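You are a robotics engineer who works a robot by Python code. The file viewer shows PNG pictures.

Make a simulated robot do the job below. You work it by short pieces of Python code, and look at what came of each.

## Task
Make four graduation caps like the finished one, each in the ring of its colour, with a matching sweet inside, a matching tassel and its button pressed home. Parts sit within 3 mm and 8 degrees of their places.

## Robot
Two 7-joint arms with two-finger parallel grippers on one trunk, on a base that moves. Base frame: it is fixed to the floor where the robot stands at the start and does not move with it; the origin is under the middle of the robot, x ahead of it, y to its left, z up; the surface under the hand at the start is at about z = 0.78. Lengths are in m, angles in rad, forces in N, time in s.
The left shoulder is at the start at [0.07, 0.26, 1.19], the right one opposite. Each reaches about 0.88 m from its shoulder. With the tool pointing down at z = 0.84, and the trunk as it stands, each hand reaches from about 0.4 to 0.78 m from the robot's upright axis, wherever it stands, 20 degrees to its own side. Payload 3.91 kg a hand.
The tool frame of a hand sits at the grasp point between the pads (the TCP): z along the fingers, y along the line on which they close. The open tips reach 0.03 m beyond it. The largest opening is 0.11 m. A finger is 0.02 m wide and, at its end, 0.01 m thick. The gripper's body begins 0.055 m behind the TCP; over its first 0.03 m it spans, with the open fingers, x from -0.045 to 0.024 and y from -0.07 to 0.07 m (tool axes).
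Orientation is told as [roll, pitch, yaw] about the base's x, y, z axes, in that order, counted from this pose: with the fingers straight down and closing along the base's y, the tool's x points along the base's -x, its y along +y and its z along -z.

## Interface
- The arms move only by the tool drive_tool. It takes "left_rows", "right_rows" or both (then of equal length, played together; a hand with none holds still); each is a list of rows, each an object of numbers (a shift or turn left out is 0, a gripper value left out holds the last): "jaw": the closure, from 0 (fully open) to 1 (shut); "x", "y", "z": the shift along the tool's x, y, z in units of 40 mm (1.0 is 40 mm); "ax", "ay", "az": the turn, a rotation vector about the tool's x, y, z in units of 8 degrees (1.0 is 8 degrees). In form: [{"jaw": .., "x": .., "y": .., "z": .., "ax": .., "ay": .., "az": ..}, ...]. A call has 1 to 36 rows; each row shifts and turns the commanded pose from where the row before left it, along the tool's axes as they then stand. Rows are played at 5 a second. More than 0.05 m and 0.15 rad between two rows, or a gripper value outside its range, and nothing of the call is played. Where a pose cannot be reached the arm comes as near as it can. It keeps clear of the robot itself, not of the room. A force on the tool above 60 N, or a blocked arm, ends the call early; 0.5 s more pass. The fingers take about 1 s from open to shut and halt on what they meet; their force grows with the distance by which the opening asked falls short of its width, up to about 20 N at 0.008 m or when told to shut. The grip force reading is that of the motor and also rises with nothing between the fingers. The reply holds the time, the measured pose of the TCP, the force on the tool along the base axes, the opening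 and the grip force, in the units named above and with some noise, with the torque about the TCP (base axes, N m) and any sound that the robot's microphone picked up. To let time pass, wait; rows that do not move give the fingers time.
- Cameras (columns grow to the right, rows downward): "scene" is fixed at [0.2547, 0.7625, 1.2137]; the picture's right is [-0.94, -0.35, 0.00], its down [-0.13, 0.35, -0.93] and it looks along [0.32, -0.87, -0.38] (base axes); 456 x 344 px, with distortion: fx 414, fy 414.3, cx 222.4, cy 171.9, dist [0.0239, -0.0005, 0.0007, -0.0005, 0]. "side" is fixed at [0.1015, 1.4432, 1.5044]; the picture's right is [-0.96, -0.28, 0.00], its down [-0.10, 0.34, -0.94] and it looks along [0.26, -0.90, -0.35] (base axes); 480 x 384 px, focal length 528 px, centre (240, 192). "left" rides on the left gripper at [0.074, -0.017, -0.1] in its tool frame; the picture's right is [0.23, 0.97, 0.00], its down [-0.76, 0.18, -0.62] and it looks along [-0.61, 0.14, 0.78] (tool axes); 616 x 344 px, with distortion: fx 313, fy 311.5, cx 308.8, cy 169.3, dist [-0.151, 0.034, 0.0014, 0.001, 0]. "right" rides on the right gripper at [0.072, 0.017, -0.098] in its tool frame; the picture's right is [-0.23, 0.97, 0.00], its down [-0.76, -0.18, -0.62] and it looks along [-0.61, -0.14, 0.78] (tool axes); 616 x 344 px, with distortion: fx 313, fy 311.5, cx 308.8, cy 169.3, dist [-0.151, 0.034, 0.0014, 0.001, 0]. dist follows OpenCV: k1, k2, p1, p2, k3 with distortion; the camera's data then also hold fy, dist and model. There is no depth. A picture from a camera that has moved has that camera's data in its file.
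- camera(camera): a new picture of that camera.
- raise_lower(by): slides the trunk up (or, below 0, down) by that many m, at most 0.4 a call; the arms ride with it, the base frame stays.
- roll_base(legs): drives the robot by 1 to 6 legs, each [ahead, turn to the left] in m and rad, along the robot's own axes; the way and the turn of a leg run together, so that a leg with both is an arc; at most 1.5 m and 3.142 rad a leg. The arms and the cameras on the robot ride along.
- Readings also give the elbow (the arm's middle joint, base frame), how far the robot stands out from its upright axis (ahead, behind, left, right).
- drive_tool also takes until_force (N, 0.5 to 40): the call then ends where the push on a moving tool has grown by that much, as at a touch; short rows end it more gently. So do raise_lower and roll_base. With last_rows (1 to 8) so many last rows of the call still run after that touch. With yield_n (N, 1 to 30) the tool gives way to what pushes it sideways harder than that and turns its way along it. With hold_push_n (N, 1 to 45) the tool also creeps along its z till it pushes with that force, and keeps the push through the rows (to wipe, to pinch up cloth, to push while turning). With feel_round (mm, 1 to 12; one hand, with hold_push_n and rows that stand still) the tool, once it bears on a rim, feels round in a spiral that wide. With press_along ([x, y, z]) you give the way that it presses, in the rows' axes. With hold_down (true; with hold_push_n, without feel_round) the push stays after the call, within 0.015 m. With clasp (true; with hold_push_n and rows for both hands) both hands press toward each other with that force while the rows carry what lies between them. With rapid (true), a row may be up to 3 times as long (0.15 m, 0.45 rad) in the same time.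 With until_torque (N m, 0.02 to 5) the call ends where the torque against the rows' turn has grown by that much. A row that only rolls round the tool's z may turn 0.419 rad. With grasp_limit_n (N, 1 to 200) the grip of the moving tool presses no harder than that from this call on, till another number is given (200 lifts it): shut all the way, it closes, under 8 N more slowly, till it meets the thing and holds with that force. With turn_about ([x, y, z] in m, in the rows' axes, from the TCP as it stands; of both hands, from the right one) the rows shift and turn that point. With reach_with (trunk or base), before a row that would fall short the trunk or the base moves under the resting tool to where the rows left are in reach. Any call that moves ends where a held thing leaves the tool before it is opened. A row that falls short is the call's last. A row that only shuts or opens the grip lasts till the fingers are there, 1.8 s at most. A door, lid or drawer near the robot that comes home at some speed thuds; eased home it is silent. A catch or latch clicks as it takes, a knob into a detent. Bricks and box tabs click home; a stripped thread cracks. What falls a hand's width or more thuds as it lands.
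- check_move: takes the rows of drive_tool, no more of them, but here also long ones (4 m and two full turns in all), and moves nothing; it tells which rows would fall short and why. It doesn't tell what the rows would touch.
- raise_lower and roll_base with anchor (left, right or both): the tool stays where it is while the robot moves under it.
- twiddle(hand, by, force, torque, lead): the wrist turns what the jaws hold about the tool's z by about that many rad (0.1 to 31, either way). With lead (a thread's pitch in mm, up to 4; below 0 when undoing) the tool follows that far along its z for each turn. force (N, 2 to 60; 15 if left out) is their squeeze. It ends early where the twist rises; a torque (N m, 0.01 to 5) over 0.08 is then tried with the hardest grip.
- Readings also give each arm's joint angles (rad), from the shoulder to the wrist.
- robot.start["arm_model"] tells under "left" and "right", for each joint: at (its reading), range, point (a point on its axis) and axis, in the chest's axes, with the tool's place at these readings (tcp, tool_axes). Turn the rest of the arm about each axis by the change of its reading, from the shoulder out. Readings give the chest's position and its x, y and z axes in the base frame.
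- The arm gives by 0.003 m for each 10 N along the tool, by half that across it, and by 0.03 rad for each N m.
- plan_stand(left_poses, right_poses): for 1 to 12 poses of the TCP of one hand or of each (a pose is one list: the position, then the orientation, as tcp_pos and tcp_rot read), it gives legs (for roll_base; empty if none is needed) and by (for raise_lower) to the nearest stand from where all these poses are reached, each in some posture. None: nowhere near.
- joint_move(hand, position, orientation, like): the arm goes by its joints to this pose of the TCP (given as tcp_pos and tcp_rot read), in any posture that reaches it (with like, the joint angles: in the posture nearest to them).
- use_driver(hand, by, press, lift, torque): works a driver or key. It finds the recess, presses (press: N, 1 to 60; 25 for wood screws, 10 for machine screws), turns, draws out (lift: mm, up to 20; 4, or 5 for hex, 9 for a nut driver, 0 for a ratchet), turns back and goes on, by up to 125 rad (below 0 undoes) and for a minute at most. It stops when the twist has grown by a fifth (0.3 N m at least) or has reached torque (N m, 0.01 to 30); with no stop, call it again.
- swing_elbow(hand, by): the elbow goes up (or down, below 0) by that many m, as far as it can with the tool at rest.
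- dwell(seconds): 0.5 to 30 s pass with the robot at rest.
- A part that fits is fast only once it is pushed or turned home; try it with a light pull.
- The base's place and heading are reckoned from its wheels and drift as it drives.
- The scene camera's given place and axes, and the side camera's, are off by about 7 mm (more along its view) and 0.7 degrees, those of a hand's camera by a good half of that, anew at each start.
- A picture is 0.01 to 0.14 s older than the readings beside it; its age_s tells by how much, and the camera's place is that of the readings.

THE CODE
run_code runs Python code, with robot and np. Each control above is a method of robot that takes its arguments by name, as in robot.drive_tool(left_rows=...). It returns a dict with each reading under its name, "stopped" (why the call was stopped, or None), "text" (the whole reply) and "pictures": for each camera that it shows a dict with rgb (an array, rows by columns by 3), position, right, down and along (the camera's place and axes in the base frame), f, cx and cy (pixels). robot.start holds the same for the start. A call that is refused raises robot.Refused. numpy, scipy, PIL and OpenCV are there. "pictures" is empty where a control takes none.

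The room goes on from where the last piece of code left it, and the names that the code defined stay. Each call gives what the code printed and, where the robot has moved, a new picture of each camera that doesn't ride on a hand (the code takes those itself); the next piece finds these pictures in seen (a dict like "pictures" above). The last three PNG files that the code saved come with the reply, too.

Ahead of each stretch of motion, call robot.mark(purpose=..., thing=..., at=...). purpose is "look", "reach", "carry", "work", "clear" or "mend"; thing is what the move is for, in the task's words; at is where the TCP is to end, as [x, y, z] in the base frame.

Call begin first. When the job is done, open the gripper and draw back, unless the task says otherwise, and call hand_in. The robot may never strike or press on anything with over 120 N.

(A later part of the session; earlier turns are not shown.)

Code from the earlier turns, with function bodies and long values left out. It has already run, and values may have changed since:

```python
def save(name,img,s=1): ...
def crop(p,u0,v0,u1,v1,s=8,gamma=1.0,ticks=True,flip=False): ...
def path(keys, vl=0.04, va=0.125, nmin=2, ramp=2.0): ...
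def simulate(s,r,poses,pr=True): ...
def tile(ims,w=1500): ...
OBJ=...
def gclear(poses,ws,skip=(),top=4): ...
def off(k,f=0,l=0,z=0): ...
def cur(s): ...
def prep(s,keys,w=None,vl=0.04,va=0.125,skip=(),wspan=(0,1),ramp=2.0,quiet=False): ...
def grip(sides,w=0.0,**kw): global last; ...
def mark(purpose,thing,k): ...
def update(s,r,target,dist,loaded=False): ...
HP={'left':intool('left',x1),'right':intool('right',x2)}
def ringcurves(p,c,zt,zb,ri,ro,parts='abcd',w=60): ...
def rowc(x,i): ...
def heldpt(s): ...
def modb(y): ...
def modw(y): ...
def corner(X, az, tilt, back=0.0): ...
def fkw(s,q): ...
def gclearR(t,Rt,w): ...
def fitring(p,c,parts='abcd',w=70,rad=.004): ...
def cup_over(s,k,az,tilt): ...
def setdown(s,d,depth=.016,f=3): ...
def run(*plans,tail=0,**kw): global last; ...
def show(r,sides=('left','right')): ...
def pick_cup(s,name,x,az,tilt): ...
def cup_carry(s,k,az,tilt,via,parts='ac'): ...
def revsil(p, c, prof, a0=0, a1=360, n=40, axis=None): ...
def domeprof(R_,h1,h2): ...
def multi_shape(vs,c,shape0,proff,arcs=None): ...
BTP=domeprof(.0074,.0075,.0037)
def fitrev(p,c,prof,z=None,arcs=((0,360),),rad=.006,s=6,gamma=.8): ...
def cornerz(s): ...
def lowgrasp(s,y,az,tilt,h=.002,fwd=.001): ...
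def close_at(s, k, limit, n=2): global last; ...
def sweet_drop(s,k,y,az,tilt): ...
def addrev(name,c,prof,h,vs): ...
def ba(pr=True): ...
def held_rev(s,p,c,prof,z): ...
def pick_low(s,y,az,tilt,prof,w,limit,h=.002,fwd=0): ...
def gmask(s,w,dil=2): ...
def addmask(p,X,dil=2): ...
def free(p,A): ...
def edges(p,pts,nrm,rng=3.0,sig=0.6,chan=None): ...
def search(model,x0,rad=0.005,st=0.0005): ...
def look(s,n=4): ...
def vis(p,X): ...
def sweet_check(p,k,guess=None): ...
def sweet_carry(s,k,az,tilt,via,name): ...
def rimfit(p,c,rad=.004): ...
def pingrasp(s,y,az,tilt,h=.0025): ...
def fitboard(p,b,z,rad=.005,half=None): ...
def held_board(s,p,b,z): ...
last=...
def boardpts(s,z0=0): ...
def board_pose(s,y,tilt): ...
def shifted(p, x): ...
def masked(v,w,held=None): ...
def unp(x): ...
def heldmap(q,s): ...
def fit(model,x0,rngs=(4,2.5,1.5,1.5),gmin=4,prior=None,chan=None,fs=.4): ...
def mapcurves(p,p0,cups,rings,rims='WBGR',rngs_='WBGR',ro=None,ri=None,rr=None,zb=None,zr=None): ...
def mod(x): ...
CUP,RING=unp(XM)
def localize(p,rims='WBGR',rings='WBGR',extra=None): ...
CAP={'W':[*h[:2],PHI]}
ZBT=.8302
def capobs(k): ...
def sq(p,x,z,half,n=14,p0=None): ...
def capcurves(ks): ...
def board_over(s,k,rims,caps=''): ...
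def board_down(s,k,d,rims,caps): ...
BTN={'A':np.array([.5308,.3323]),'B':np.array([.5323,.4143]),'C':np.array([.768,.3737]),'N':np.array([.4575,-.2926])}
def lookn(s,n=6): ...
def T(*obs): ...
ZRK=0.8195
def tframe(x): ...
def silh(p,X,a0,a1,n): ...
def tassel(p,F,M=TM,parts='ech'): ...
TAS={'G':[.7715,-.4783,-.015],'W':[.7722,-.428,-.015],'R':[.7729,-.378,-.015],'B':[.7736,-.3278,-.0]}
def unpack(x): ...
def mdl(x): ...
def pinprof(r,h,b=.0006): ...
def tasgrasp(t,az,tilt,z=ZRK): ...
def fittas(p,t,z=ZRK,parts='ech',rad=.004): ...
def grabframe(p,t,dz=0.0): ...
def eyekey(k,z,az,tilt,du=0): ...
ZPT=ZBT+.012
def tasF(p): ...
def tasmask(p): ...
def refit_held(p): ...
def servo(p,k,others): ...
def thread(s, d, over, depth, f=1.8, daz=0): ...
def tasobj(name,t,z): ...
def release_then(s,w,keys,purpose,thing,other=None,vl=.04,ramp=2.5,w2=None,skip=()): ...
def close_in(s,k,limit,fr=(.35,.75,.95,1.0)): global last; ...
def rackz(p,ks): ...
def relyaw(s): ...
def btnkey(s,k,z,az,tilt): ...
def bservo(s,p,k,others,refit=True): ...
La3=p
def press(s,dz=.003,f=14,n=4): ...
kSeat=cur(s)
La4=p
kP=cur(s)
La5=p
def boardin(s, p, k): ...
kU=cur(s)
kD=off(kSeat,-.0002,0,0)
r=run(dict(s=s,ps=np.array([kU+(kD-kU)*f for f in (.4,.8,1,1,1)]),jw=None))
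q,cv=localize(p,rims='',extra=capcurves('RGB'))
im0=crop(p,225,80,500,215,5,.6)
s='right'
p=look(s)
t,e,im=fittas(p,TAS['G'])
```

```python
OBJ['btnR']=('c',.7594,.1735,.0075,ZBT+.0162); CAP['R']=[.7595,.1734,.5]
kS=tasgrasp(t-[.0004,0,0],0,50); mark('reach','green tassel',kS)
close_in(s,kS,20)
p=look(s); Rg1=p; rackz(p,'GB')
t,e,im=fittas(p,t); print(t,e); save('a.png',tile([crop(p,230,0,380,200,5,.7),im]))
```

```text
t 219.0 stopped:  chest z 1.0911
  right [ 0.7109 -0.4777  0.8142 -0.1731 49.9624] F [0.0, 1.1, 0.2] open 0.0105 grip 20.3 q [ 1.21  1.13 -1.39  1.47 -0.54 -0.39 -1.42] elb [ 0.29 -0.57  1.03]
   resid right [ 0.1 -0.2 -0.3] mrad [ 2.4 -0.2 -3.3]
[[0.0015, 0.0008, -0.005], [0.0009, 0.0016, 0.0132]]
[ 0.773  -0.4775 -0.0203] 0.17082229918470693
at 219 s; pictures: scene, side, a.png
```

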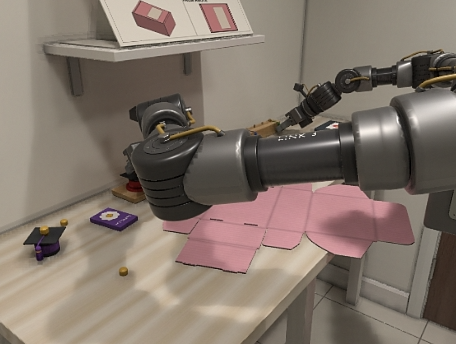

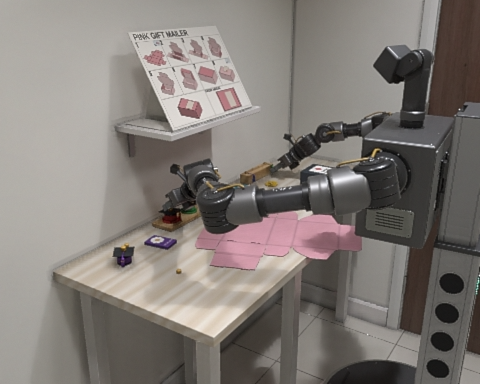

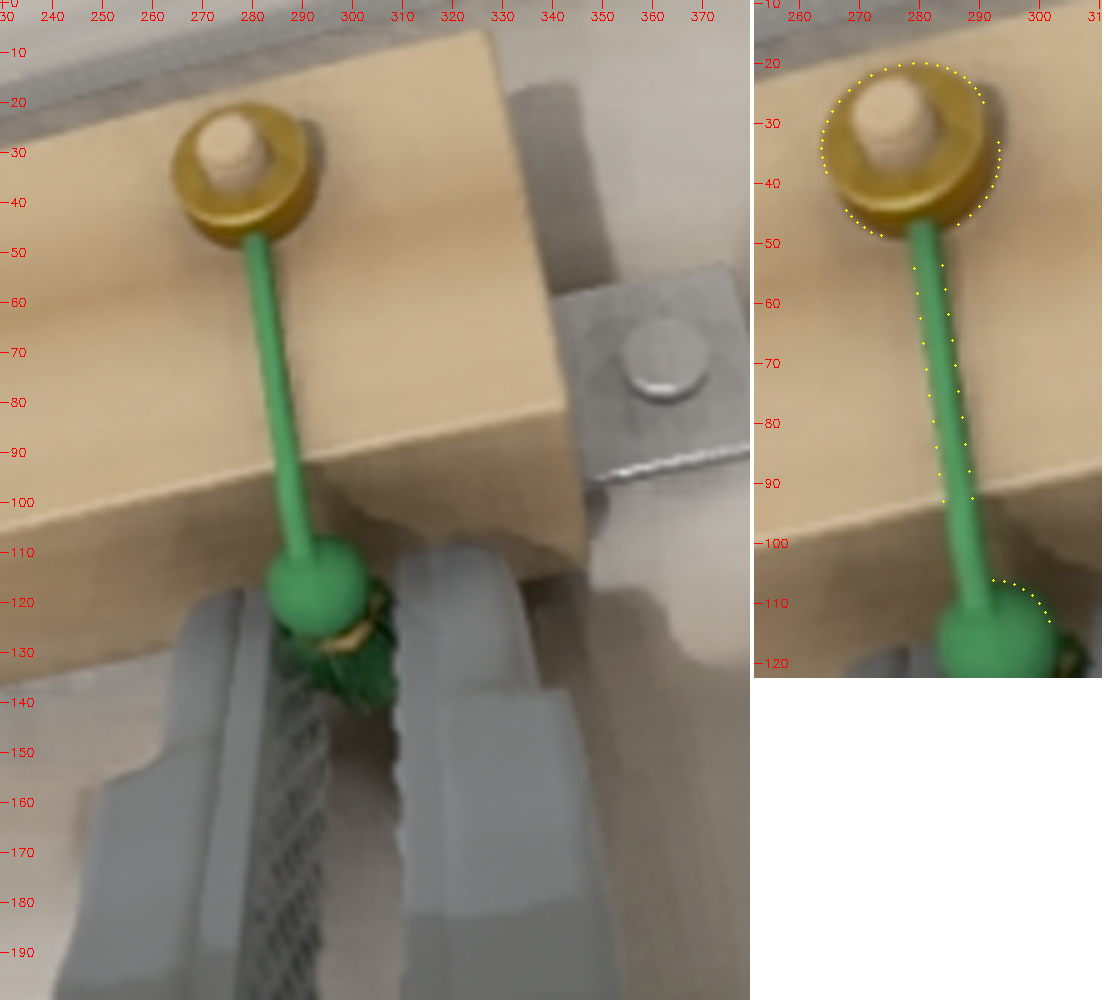

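```python
t,e,_=fittas(Rg1,t,z=ZRK+.0004); HT=grabframe(Rg1,t,.0004); HP[s]=HT[0]; print(HT[0]); del OBJ['tasG']
az=CAP['G'][2]-relyaw(s); print(CAP['G'],az)
k0=cur(s); kH=eyekey('G',ZPT+.008,az,50,-.002)
keys=[off(k0,0,0,.02),off(k0,0,0,.04),off(k0,-.012,.04,.058),off(kH,-.014,-.06,.022),kH]
aR=prep(s,keys,vl=.04,ramp=4.5)
kl=cur('left')
for azB in (-12,-4,4):
    kB=off(lowgrasp('left',BTN['B'],azB,53,h=.0015),0,0,.021)
    aL=prep('left',[off(kl,-.004,0,.02),off(kl,-.05,.035,.028),off(kB,.02,-.02,.02),kB],vl=.032,ramp=2.5)
    simulate('left',last,aL['ps'][-1:],True)
print(np.round(robot.start['arm_model']['left']['range'],2))
```

```text
[0.0432 0.0001 0.0448]
[0.7581, 0.0757, -0.6] 0.3782192486334016
right 20 rows; arm ('box', 0.027) hand [('f:rack', 3.8), ('f:capG', 6.6), ('f:table', 13.8), ('f:cupG', 15.4)]
left 14 rows; arm ('shelf', 0.04) hand [('f:btnR', 5.9), ('f:cpinR', 10.4), ('f:btnB', 13.4), ('f:capR', 14.0)]
0 [  0.515   0.418   0.828 -12.     53.   ] e 0.000 [ 0.97  1.31 -1.26  2.12 -0.44 -0.54 -1.5 ] [0.13 0.63 1.03] ('table', 0.063)
left 14 rows; arm ('shelf', 0.04) hand [('f:btnR', 5.9), ('f:cpinR', 10.4), ('f:btnB', 13.4), ('f:capR', 14.0)]
0 [ 0.515  0.416  0.828 -4.    53.   ] e 0.000 [ 0.97  1.27 -1.24  2.16 -0.51 -0.73 -1.36] [0.15 0.62 1.02] ('table', 0.063)
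left 14 rows; arm ('shelf', 0.04) hand [('f:btnR', 5.9), ('f:cpinR', 10.4), ('f:btnB', 13.4), ('f:capR', 14.0)]
0 [ 0.515  0.413  0.828  4.    53.   ] e 0.000 [ 1.    1.21 -1.24  2.19 -0.65 -0.91 -1.16] [0.17 0.62 1.01] ('table', 0.063)
[[-1.15  2.97]
 [-0.4   2.57]
 [-2.57  2.57]
 [ 0.03  2.51]
 [-1.47  1.47]
 [-2.01  2.01]
 [-3.    3.  ]]
at 219 s; pictures: none, as the robot has not moved
```

```python
kB=off(lowgrasp('left',BTN['B'],-12,53,h=.0015),0,0,.021)
aL=prep('left',[off(kl,-.004,0,.02),off(kl,-.05,.035,.028),off(kB,.02,-.02,.02),kB],vl=.032,ramp=2.5)
mark('carry','green tassel',eyekey('G',ZBT,az,50))
r=run(aR,aL); p=look(s); Rg2=p
d,ze,im,q,yb=servo(p,'G','RGB'); save('a.png',im); save('b.png',p['rgb'],2)
```

```text
left 14 rows; arm ('shelf', 0.04) hand [('f:btnR', 5.9), ('f:cpinR', 10.4), ('f:btnB', 13.4), ('f:capR', 14.0)]
t 223.3 stopped:  chest z 1.089
  right [ 0.6934  0.0763  0.8434  0.3558 49.9049] F [0.2, 1.3, -0.1] open 0.0105 grip 20.4 q [ 1.55 -0.09 -1.73  1.17 -1.15 -0.8  -0.35] elb [ 0.46 -0.16  1.08]
  left [  0.516    0.4188   0.8273 -12.1263  53.0566] F [0.4, -0.1, -0.1] open 0.0279 grip 0.0 q [ 0.96  1.31 -1.24  2.11 -0.45 -0.53 -1.5 ] elb [0.13 0.63 1.02]
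   resid right [-0.1  0.7 -1.4] mrad [2.4 0.  0.1]
   resid left [ 0.5  1.9 -0.8] mrad [-3.5  1.2 -4.4]
   loc [ 0.7  0.3 -1.1] [-0.6  0.6 -1.1] 0.22
board [ 0.7583  0.0756 -0.6204] 0.18 held change mm [ 0.11 -0.08  0.01] deg [0.38 0.04 0.19] 0.18
eye [0.7569 0.0764 0.8484] yaw -0.3 pitch -0.1 d mm [ 1.39 -0.75] over pin 6.2
at 223 s; pictures: scene, side, a.png, b.png
```

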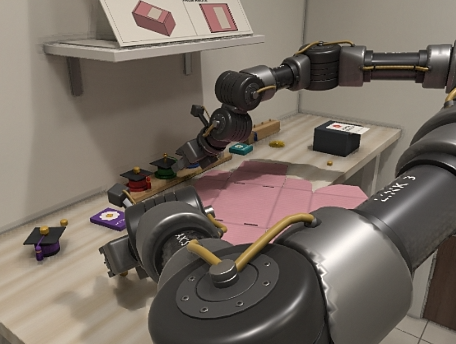

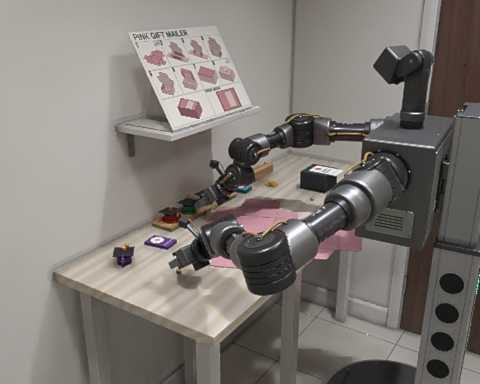

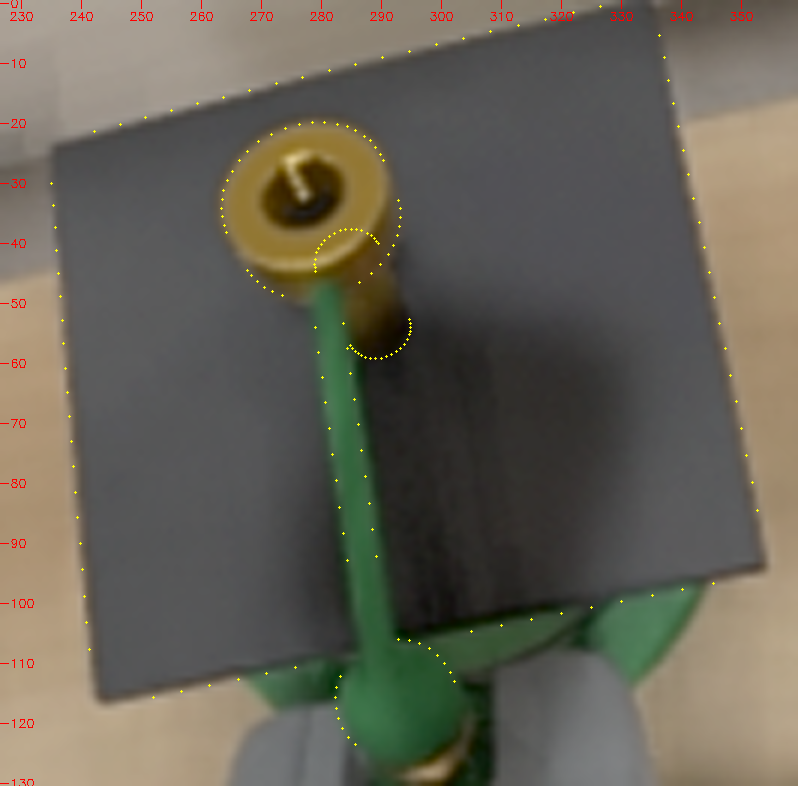

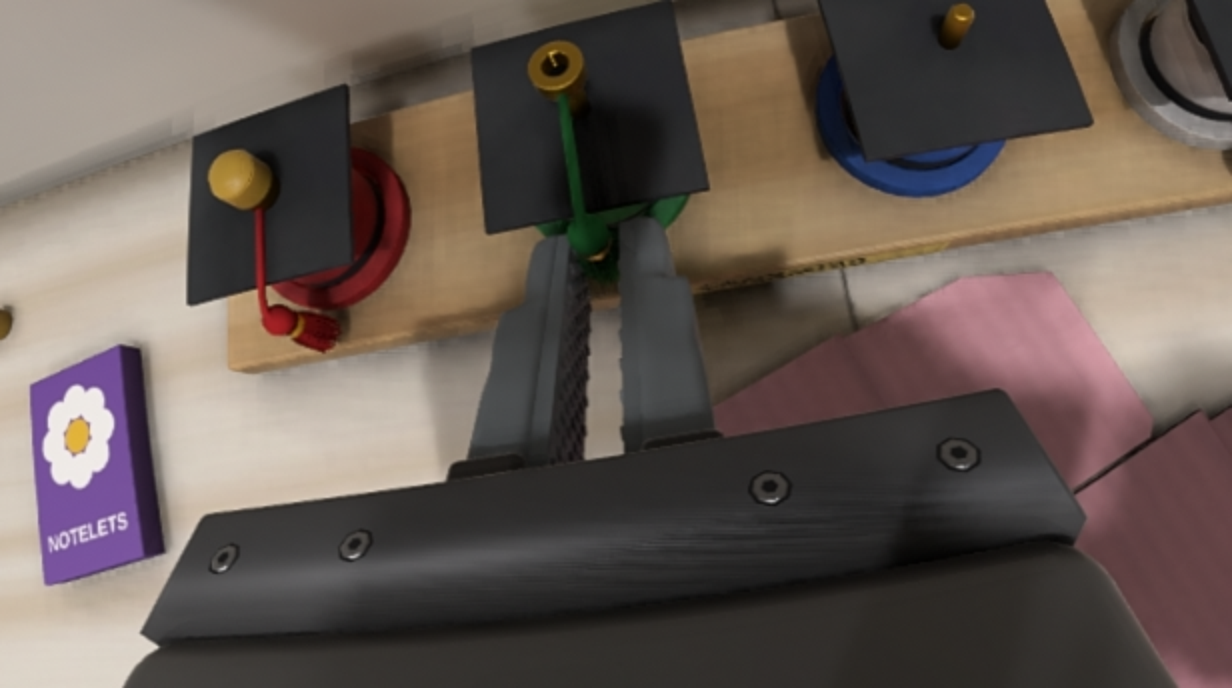

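```python
print(simulate(s,last,[cur(s)],False))
r=thread(s,d,ze-ZPT,.0118)
p=look(s); Rg3=p; d,ze,im,q,yb=servo(p,'G','RGB'); save('a.png',tile([im,crop(p,250,0,330,70,9,.6)],1700))
```

```text
('shelf', 0.053)
t 225.8 stopped:  chest z 1.089
  right [ 0.6949  0.0754  0.8275  0.3869 50.0772] F [0.4, 0.4, -0.1] open 0.0105 grip 20.2 q [ 1.52 -0.1  -1.75  1.15 -1.11 -0.82 -0.37] elb [ 0.46 -0.16  1.06]
   resid right [-0.8  0.2  0.3] mrad [ 2.1 -3.3  0.4]
   loc [ 0.3  0.1 -1.4] [-0.2  0.1 -1.7] 0.3
board [ 0.7577  0.0755 -1.3652] 0.1 held change mm [ 0.04 -0.09 -0.01] deg [ 0.38 -0.09  0.22] 0.2
eye [0.7575 0.0754 0.8303] yaw -0.3 pitch 0.1 d mm [0.25 0.09] over pin -11.9
at 226 s; pictures: scene, side, a.png
```

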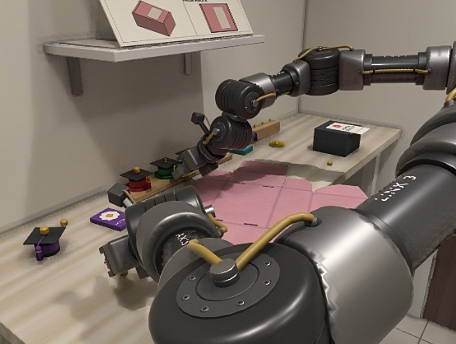

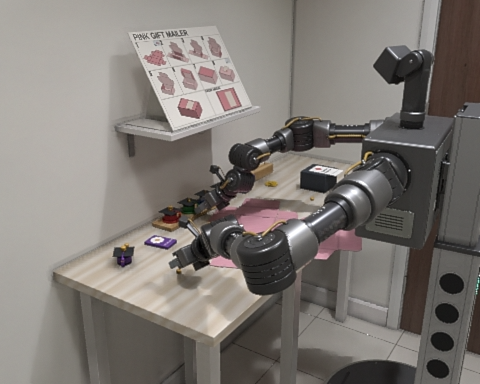

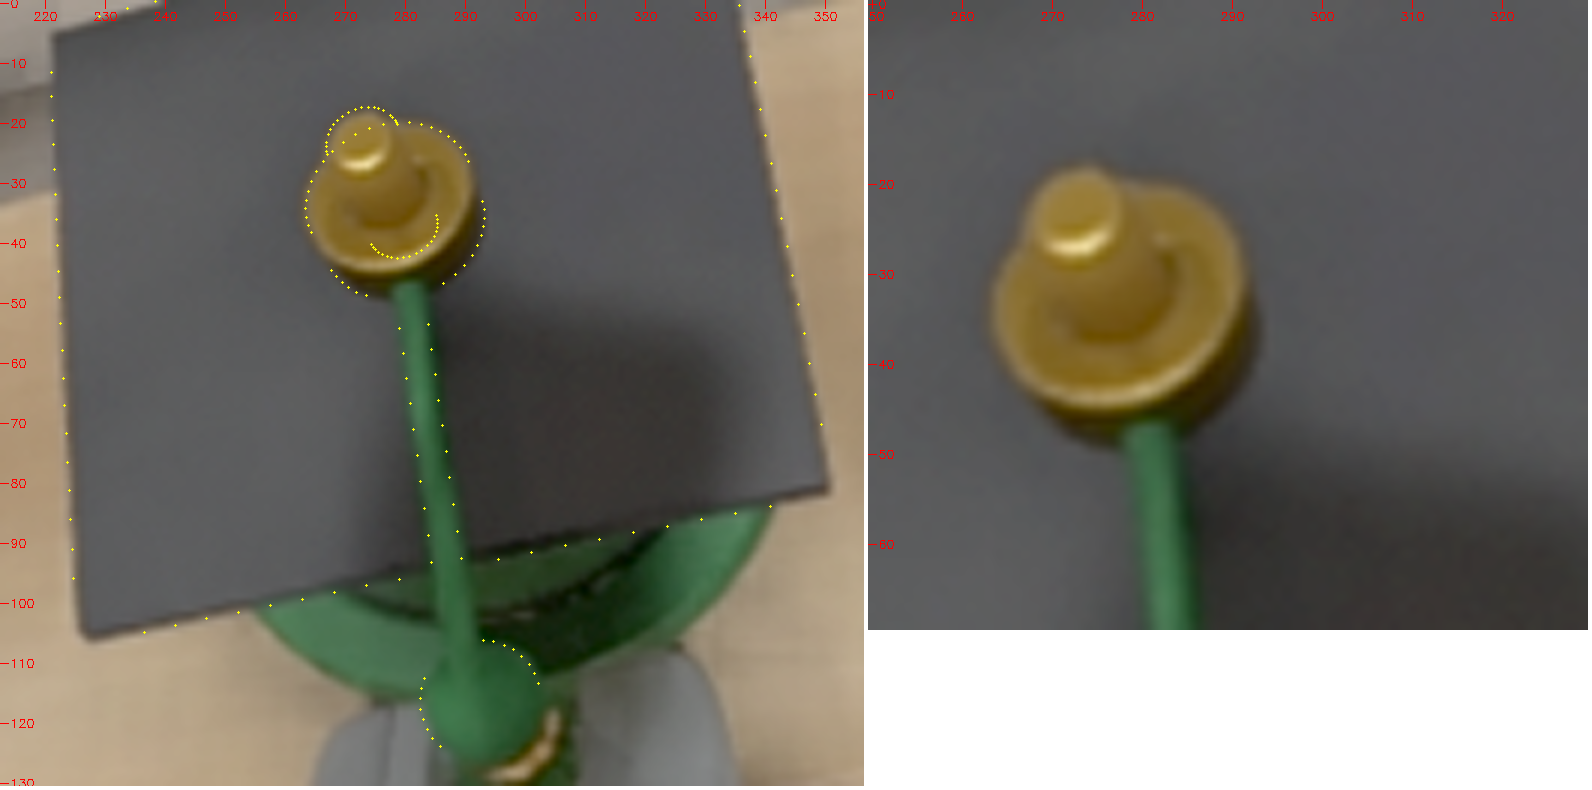

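```python
mark('clear','green tassel',cur(s)); grip([s],w=.024)
OBJ['tasG']=('c',.758-.039,.0757,.0058,ZBT+.0025)
p=look(s); im0=crop(p,215,0,365,150,4,.7)
s='left'; update(s,last,cur(s),.03); pl=look(s); y,e,im2=fitrev(pl,BTN['B'],BTP,rad=.004); print(y,e)
assert e<.5 and np.linalg.norm(y-np.array(BTN['B']))<.003
mark('reach','gold button',lowgrasp(s,y,-12,53,h=.0015,fwd=0)); del OBJ['btnB']
im=pick_low(s,y,-12,53,BTP,.026,20,h=.0015,fwd=0)
save('a.png',tile([im0,im2,im]))
```

```text
t 226.6 stopped:  chest z 1.0889
  right [ 0.6949  0.0758  0.8271  0.4575 50.077 ] F [-0.6, -0.2, 0.5] open 0.0247 grip 0.0 q [ 1.52 -0.1  -1.75  1.15 -1.11 -0.81 -0.37] elb [ 0.46 -0.16  1.06]
   resid left [ 0.3  1.3 -0.5] mrad [-2.9  1.4 -1.6]
[0.5327 0.4132] 0.10599045123068537
left 5 rows; arm ('table', 0.042) hand [('f:table', 1.8), ('b:table', 24.6), ('f:fin', 111.4), ('f:packet', 123.6)]
t 228.1 stopped:  chest z 1.0889
  left [  0.516    0.4168   0.8067 -12.1263  53.0566] F [0.6, 0.6, 0.2] open 0.027 grip 0.1 q [ 0.91  1.29 -1.26  2.09 -0.38 -0.54 -1.56] elb [0.13 0.63 1.01]
   resid left [ 1.5  1.  -0.1] mrad [-2.7  1.2 -3. ]
corner z 0.781475018864176
[0.532  0.4138] 0.13305799678330293 [-0.0011  0.0004  0.      0.0444 -0.0028]
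t 228.9 stopped:  chest z 1.0889
  left [  0.5149   0.4176   0.807  -12.1263  53.0566] F [-0.3, 0.4, -0.9] open 0.0136 grip 20.8 q [ 0.91  1.3  -1.26  2.09 -0.38 -0.54 -1.56] elb [0.13 0.63 1.01]
   resid left [ 1.   0.4 -0.2] mrad [-3.1  1.3 -4.2]
[0.532  0.4141] 0.1928453363256686 [-0.011  -0.0002  0.031 ] ahead of corner mm -0.3
at 229 s; pictures: scene, side, a.png
```

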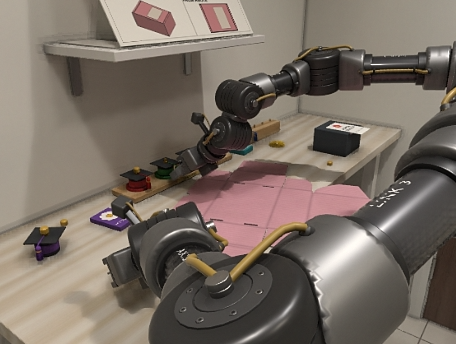

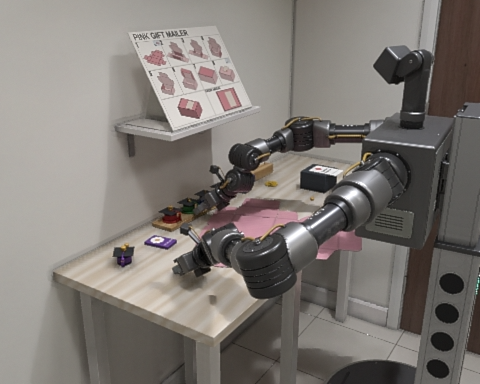

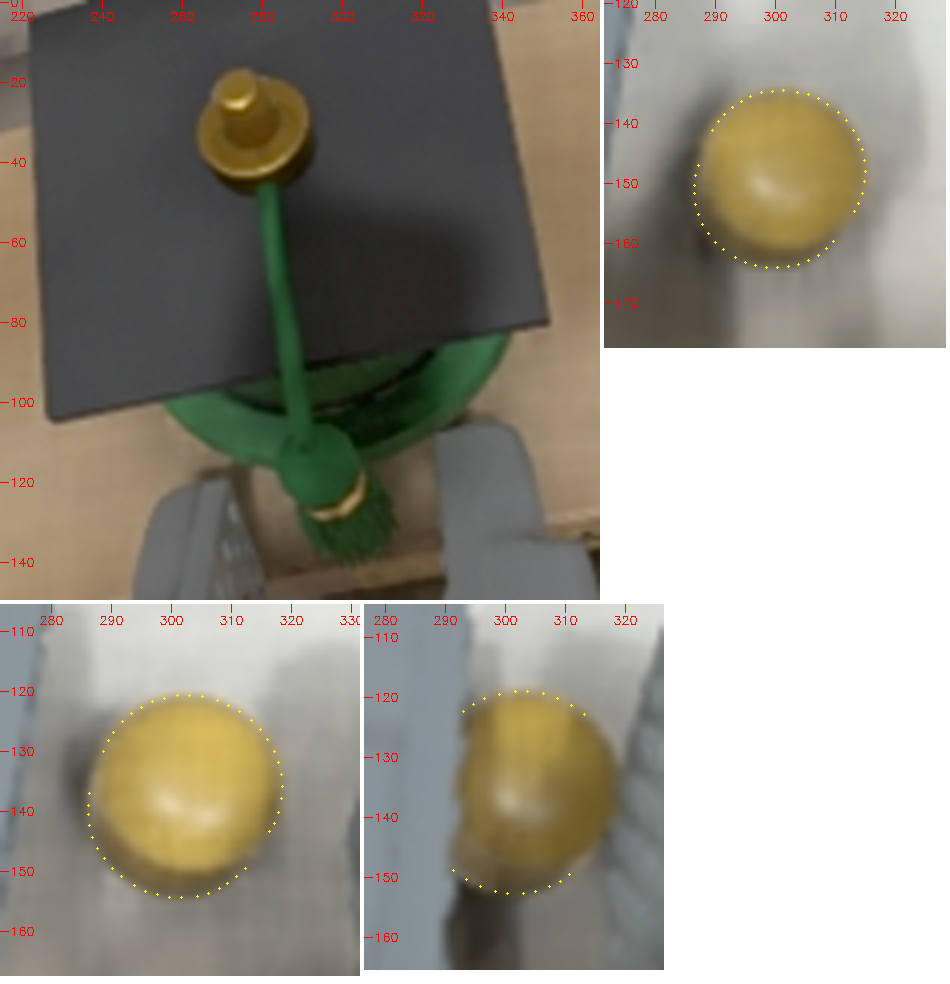

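```python
kr=cur('right'); kS=tasgrasp(TAS['B'],0,50); kHr=off(kS,-.012,0,.006)
aR=prep('right',[off(kr,-.016,0,.010),off(kr,-.028,-.03,.02),np.r_[.672,-.24,.848,0,50],off(kHr,-.012,.03,.014),kHr],vl=.04,ramp=2.5)
k0=cur(s); kH=btnkey(s,'G',ZPT+.007,-16,53)
aL=prep(s,[off(k0,.008,-.005,.03),off(kH,-.06,.035,.016),kH],vl=.038,ramp=2.5); print(np.round(aL['ps'],3))
mark('carry','gold button',btnkey(s,'G',ZBT+.005,-16,53))
r=run(aL,aR); p=look(s); Lb2=p
d,ze,im,q,yb=bservo(s,p,'G','RGBW',False); save('a.png',im); save('b.png',p['rgb'],2)
```

```text
right 14 rows; arm ('box', 0.038) hand [('f:tasB', 4.6), ('f:tasG', 6.0), ('f:stand', 10.6), ('f:brooch', 13.2)]
left 14 rows; arm ('shelf', 0.039) hand [('f:table', 9.4), ('f:cpinG', 9.5), ('f:capG', 20.8), ('f:cupG', 23.5)]
[[  0.515   0.417   0.814 -12.052  53.004]
 [  0.52    0.412   0.836 -12.052  53.004]
 [  0.539   0.384   0.852 -12.443  53.004]
 [  0.557   0.352   0.861 -12.957  53.003]
 [  0.576   0.319   0.868 -13.48   53.003]
 [  0.594   0.287   0.874 -13.999  53.002]
 [  0.613   0.254   0.879 -14.505  53.002]
 [  0.633   0.222   0.884 -14.988  53.001]
 [  0.652   0.19    0.888 -15.435  53.001]
 [  0.673   0.158   0.891 -15.815  53.   ]
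 [  0.695   0.128   0.893 -16.     53.   ]
 [  0.72    0.099   0.888 -16.     53.   ]
 [  0.735   0.084   0.88  -16.     53.   ]
 [  0.741   0.08    0.877 -16.     53.   ]]
t 232.2 stopped:  chest z 1.0903
  left [  0.7421   0.0769   0.8751 -15.9769  52.6548] F [-0.3, 0.5, 0.3] open 0.0136 grip 20.7 q [ 1.35  0.23 -1.34  1.3  -0.77 -0.71 -1.32] elb [0.41 0.35 1.02]
  right [ 0.6998 -0.3284  0.8227 -0.0084 49.9621] F [0.9, 0.2, 0.4] open 0.0247 grip 0.0 q [ 1.51  0.93 -1.8   1.72 -0.6  -0.68 -1.  ] elb [ 0.36 -0.52  1.07]
   resid left [ 1.1 -2.9 -1.5] mrad [ 3.7  4.2 -0. ]
   resid right [ 0.2 -0.8  1.2] mrad [-2.   1.4  0.8]
   loc [ 0.4 -1.2 -1.6] [-1.   1.  -1.7] 0.31
board [ 0.7578  0.0755 -1.3523] 0.05 button [0.7589 0.0732 0.8469] refit shift mm [-0.11 -0.93] 0.46
d mm [-1.13  2.33] over pin 4.7
at 232 s; pictures: scene, side, a.png, b.png
```

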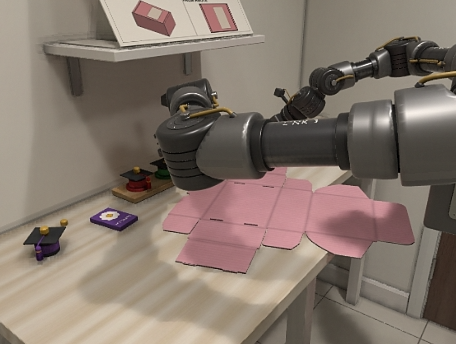

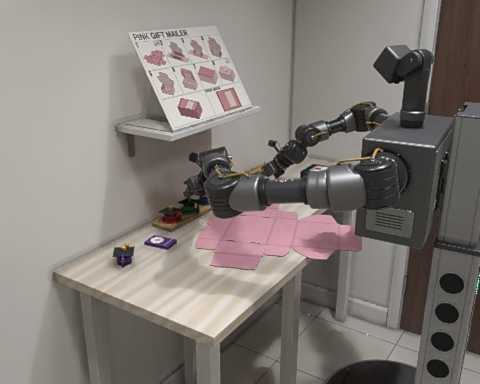

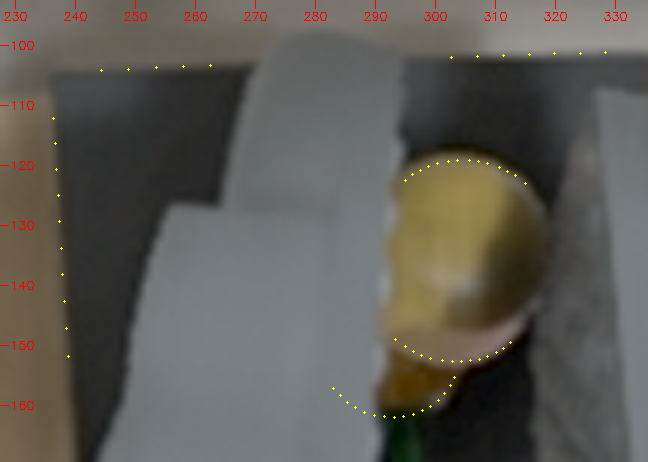

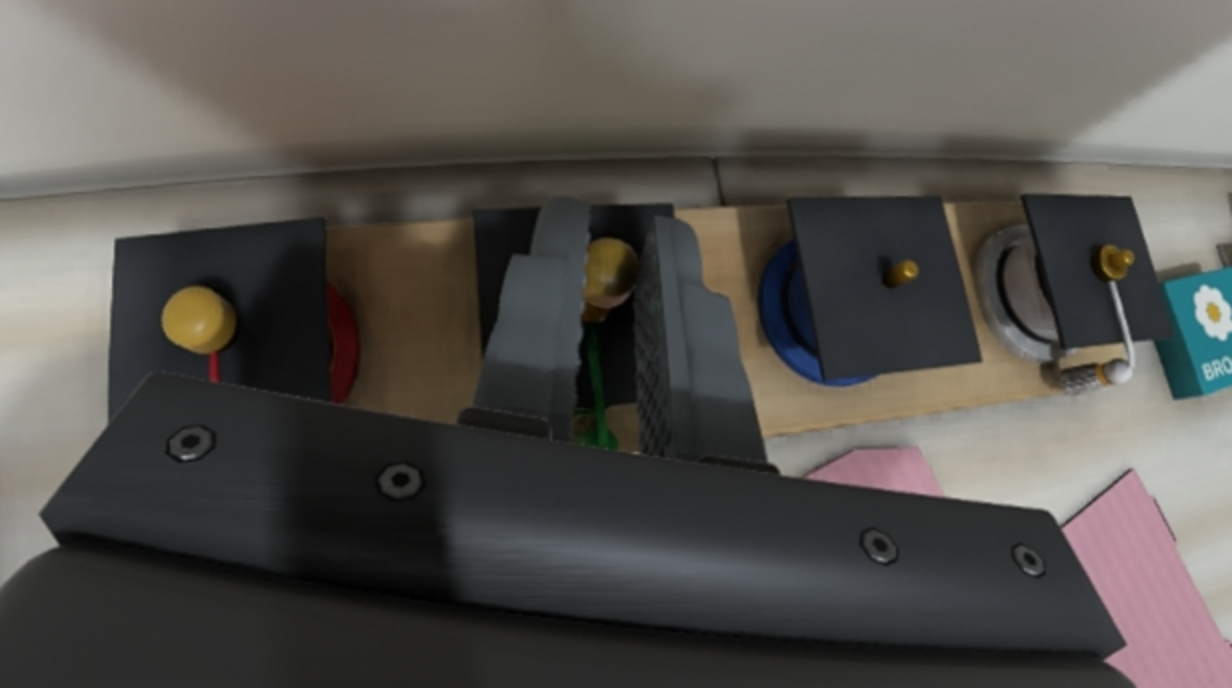

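```python
CAP['G']=[.7578,.0755,-1.35]
kA=cur(s)
r=thread(s,d,ze-ZPT,.0072,f=3); print([l for l in r['text'].split('\n') if 'heard' in l or 'stop' in l])
print('travel',np.round(1000*(cur(s)-kA)[:3],1))
p=look(s); Lb3=p; d,ze,im,q,yb=bservo(s,p,'G','RGBW',False); save('a.png',im)
```

```text
t 234.9 stopped: stopped in row 9 (left hand): the force on the tool changed by as much as was asked; the comman chest z 1.0902
  left [  0.7398   0.0808   0.8642 -15.8623  52.6548] F [-0.3, -0.7, 0.7] open 0.0136 grip 19.7 q [ 1.34  0.24 -1.35  1.31 -0.74 -0.71 -1.34] elb [0.42 0.35 1.01]
  >> ['heard: snap']
   resid left [ 0.5 -0.1  0. ] mrad [1.7 2.2 1.5]
['heard: snap', "stopped in row 9 (left hand): the force on the tool changed by as much as was asked; the commanded pose now lies on the row's line, as far along as the tool got"]
travel [ -1.    2.3 -11.9]
   loc [ 0.5 -0.1 -0.7] [-0.2  0.7 -1.2] 0.26
board [ 0.7579  0.0766 -0.6989] 0.12 button [0.758  0.0767 0.8359] refit shift mm [-0.09 -0.94] 0.6
d mm [-0.05 -0.14] over pin -6.3
at 235 s; pictures: scene, side, a.png
```

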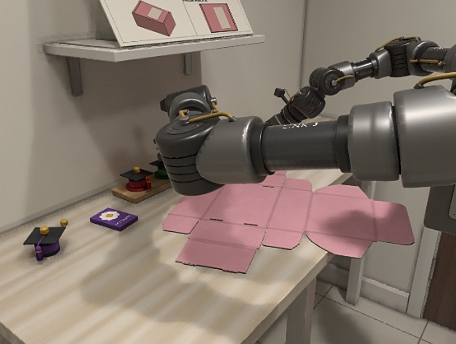

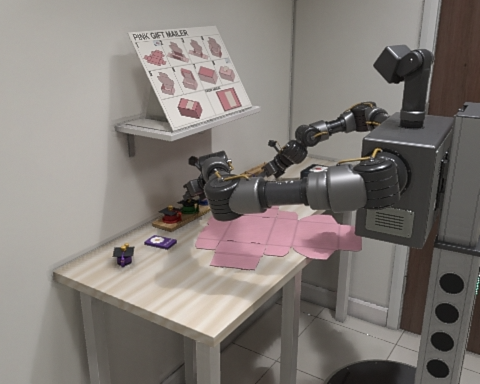

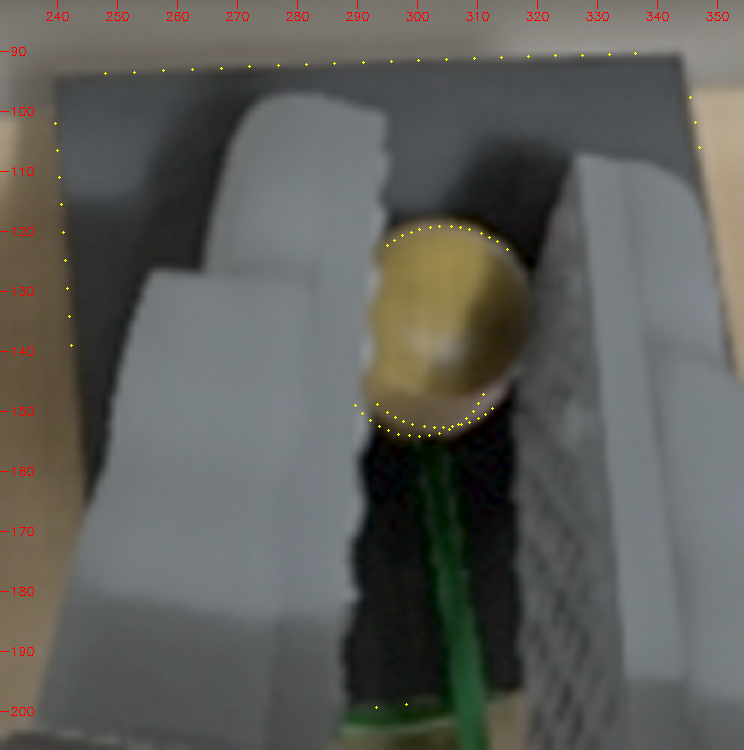

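```python
def press_pull(s,kZ,dz=.0045,up=.0022):
    # kZ: pose at which the seated button bears no load
    k0=cur(s); kP=off(kZ,.3*dz,0,-dz); kU=off(kZ,0,0,up)
    mark('work','gold button',kP)
    r=run(dict(s=s,ps=np.array([k0+(kP-k0)*f for f in (.3,.65,1,1,1)]),jw=None)); print([l for l in r['text'].split('\n') if 'heard' in l or s+'_mean' in l])
    p1=look(s); k1=cur(s); mark('work','gold button',kU)
    r=run(dict(s=s,ps=np.array([k1+(kU-k1)*f for f in (.4,.8,1,1,1)]),jw=None)); print([l for l in r['text'].split('\n') if 'heard' in l or s+'_mean' in l])
    return p1,look(s)
def ride(ps,k,ref):
    # the board's and a neighbour's place, all seen as from the first pose: unchanged = rides with the hand
    for p in ps:
        q=dict(ps[0]); q['rgb']=p['rgb']; print(np.round(fitboard(q,CAP[k],ZBT,.002)[0],4),np.round(fitboard(q,CAP[ref],ZBT,.003)[0],4))
kZ=cur(s); Lb4,Lb5=press_pull(s,kZ)
ride([Lb3,Lb4,Lb5],'G','B')
save('a.png',tile([crop(x,225,80,500,215,3,.6) for x in (Lb3,Lb4,Lb5)],900))
```

```text
t 236.0 stopped:  chest z 1.0902
  left [  0.7402   0.0808   0.8638 -15.8507  52.9413] F [-0.7, 0.4, 5.8] open 0.0136 grip 19.9 q [ 1.34  0.24 -1.35  1.31 -0.73 -0.71 -1.35] elb [0.41 0.35 1.01]
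   resid left [-0.7 -0.2  4.3] mrad [-2.1 -2.   0.9]
['left_mean force: [-0.68, 0.28, 5.22]']
t 237.1 stopped:  chest z 1.0904
  left [  0.7409   0.0838   0.8672 -15.9651  52.5402] F [0.2, 0.1, 0.0] open 0.0136 grip 20.1 q [ 1.34  0.25 -1.35  1.31 -0.75 -0.71 -1.34] elb [0.41 0.36 1.01]
   resid left [0.2 1.9 0.2] mrad [2.3 3.  0. ]
['left_mean force: [0.46, -0.31, 0.25]']
[ 0.7578  0.0766 -0.7144] [ 0.7567 -0.023  -0.7451]
[ 0.7577  0.0767 -0.7215] [ 0.7563 -0.023  -0.724 ]
[ 0.7577  0.0767 -0.7602] [ 0.7567 -0.0216 -0.5543]
at 237 s; pictures: scene, side, a.png
```

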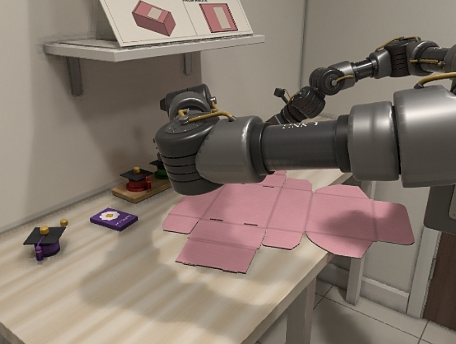

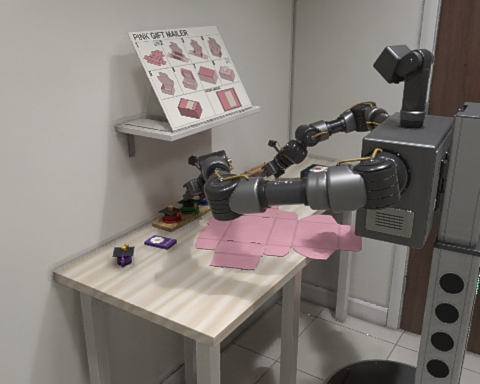

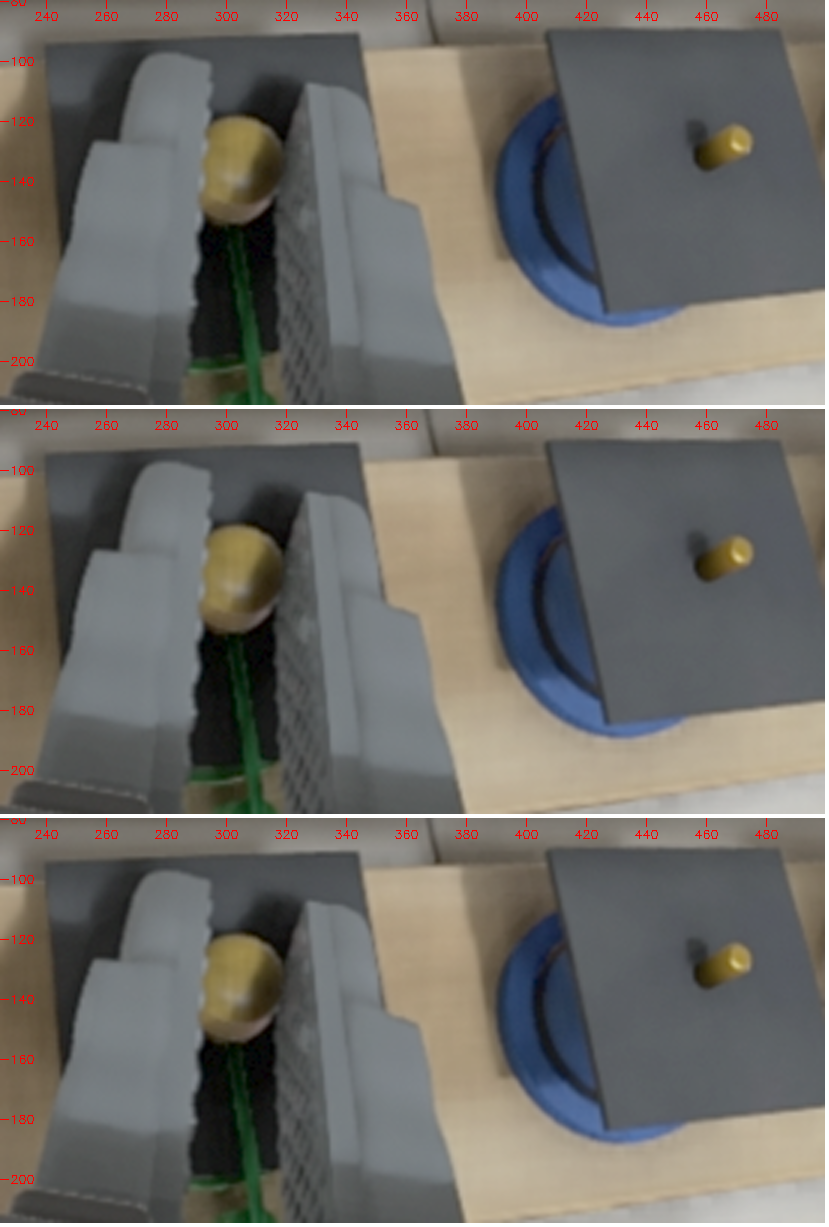

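```python
def where(s,p,others,base=None):
    q0=dict(base or p); q0['rgb']=p['rgb']
    q,cv=localize(q0,rims='',extra=capcurves(others)); return q
for p in (Lb3,Lb4,Lb5):
    q=where(s,p,'RBW'); print(np.round(heldmap(q,s),4), np.round(fitboard(q,CAP['G'],ZBT+heldmap(q,s)[2]-.8359,.003)[0],4))
print(RING)
save('a.png',tile([crop(x,30,90,350,215,4,.6) for x in (Lb3,Lb5)],1300))
```

```text
loc [ 0.6 -0.  -0.7] [-0.4  0.8 -1.3] 0.26
[0.758  0.0767 0.8359] [ 0.758   0.0766 -0.7   ]
   loc [-0.1  0.5  3.2] [-3.2  0.4 -2.2] 0.3
[0.7586 0.0768 0.8354] [ 0.7585  0.0767 -0.6941]
   loc [ 0.2  0.  -1.5] [ 0.5  0.7 -1.3] 0.27
[0.7577 0.0777 0.8374] [ 0.7575  0.0777 -0.7846]
{'W': array([ 0.7562, -0.1168]), 'B': array([ 0.7575, -0.0204]), 'G': array([0.7587, 0.076 ]), 'R': array([0.76  , 0.1724])}
at 237 s; pictures: a.png
```

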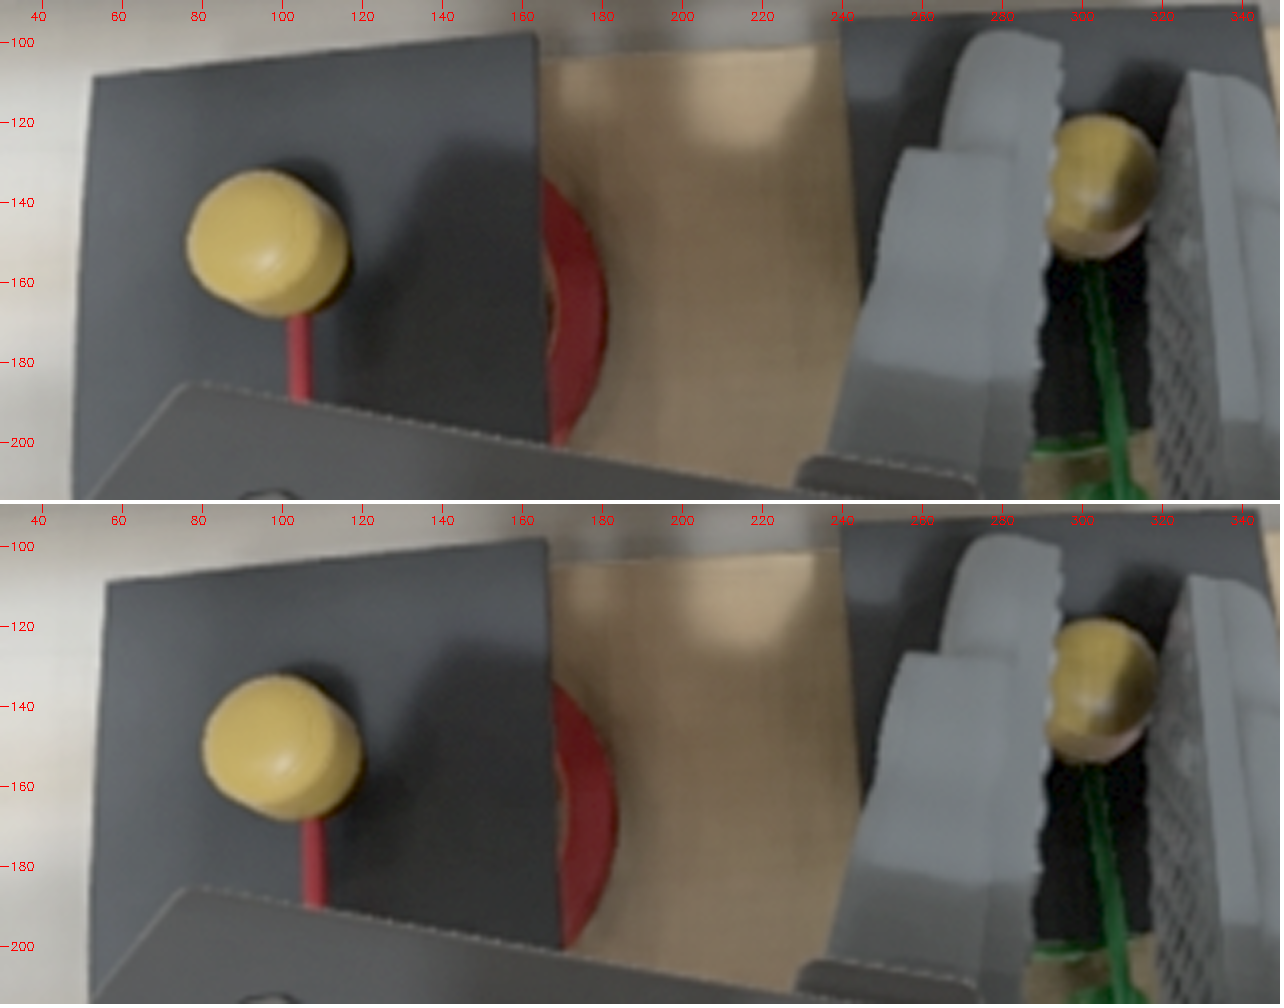

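```python
def reseat(s,d,down):
    k0=cur(s); k1=k0+[d[0],d[1],-down,0,0]; km=k0+[d[0],d[1],-.0004,0,0]
    mark('carry','gold button',k1)
    r=run(dict(s=s,ps=np.array([km,km+(k1-km)*.5,k1,k1,k1]),jw=None)); print([l for l in r['text'].split('\n') if 'heard' in l or s+'_mean' in l]); return r
r=reseat(s,(.0006,-.0017),.0030)
p=look(s); q=where(s,p,'RBW'); print(np.round(heldmap(q,s),4), np.round(fitboard(q,CAP['G'],ZBT,.003)[0],4))
```

```text
t 238.2 stopped:  chest z 1.0905
  left [  0.7402   0.0812   0.8654 -16.0681  52.7695] F [0.4, 0.5, 0.5] open 0.0136 grip 20.2 q [ 1.34  0.24 -1.35  1.3  -0.74 -0.71 -1.34] elb [0.41 0.35 1.01]
   resid left [-0.3  0.7  1.7] mrad [-0.8 -0.5 -0.6]
['left_mean force: [0.14, -0.32, 0.99]']
   loc [ 0.7 -0.  -0.6] [-0.5  0.3 -0.6] 0.28
[0.7587 0.0762 0.8359] [ 0.7586  0.0761 -0.7032]
at 238 s; pictures: scene, side
```

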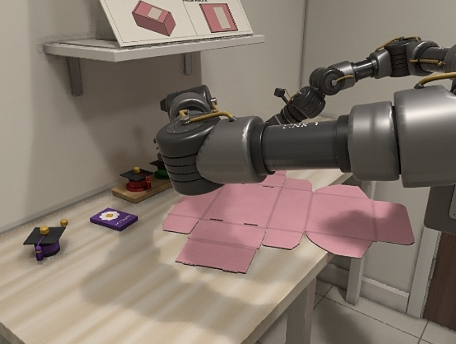

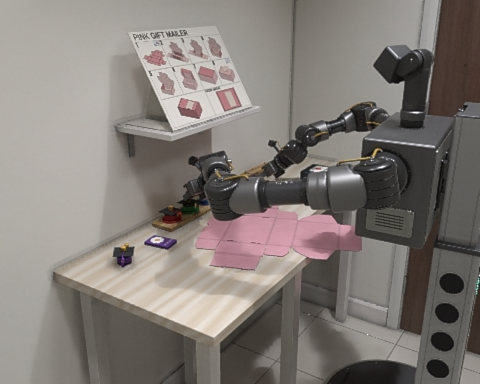

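```python
mark('clear','gold button',cur(s)); grip([s],w=.027)
CAP['G']=[.7586,.0761,-.7]; OBJ['btnG']=('c',.7586,.0761,.0075,ZBT+.0162)
p=look(s); Lb6=p; im0=crop(p,225,80,400,215,4,.6)
s='right'; update(s,last,cur(s),.05); p=look(s); t,e,im=fittas(p,TAS['B']); print(t,e,tasgrasp(t,0,50)-cur(s))
assert e<.4 and np.linalg.norm(t[:2]-TAS['B'][:2])<.003
kS=tasgrasp(t,0,50); mark('reach','blue tassel',kS)
close_in(s,kS,20)
p=look(s); Rb1=p; rackz(p,'B')
t,e,im=fittas(p,t); print(t,e); save('a.png',tile([im0,crop(p,230,0,380,200,4,.7),im],1800))
for az_,tl in ((10,53),(18,53),(25,53),(18,50),(25,50)):
    kC=lowgrasp('left',BTN['C'],az_,tl,h=.0015); ps=path([cur('left'),off(kC,0,0,.08),kC]); print(az_,tl,gclear([kC],.027,top=5),simulate('left',last,ps,False))
```

```text
t 238.8 stopped:  chest z 1.0904
  left [  0.7404   0.081    0.8649 -16.068   52.6549] F [-0.5, -0.1, -0.9] open 0.0276 grip 0.2 q [ 1.34  0.24 -1.35  1.3  -0.74 -0.71 -1.34] elb [0.41 0.35 1.01]
   resid right [ 0.1 -0.4 -0.1] mrad [-2.3  0.6  1.4]
[ 0.7736 -0.3283 -0.0127] 0.2299759127301406 [ 0.0121  0.0004 -0.0065 -0.0502  0.0194]
t 240.6 stopped:  chest z 1.0905
  right [ 0.7129 -0.3277  0.8158  0.0356 49.9047] F [-0.2, 0.3, 0.2] open 0.0104 grip 20.2 q [ 1.5   0.9  -1.8   1.66 -0.57 -0.65 -1.02] elb [ 0.37 -0.51  1.06]
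   resid right [0.6 0.7 0.6] mrad [-1.9  1.9  1.7]
[[-0.0007, -0.0007, -0.0217]]
[ 0.7727 -0.3287 -0.0286] 0.27228297443259286
10 53 [('b:fin', -3.6), ('f:table', 1.8), ('f:btnC', 6.0), ('f:packet', 13.7), ('f:fin', 14.0)] ('shelf', 0.037)
18 53 [('f:table', 1.8), ('f:btnC', 6.0), ('b:fin', 6.8), ('f:packet', 15.5), ('b:packet', 16.1)] ('shelf', 0.03)
25 53 [('f:table', 1.8), ('f:btnC', 6.0), ('b:packet', 16.1), ('b:fin', 16.4), ('f:packet', 18.3)] ('shelf', 0.021)
18 50 [('f:table', 1.8), ('f:btnC', 6.0), ('b:fin', 6.8), ('f:packet', 17.3), ('f:fin', 20.0)] ('shelf', 0.017)
25 50 [('f:table', 1.8), ('f:btnC', 6.0), ('b:fin', 16.8), ('f:packet', 20.0), ('b:packet', 20.8)] ('shelf', 0.009)
at 241 s; pictures: scene, side, a.png
```

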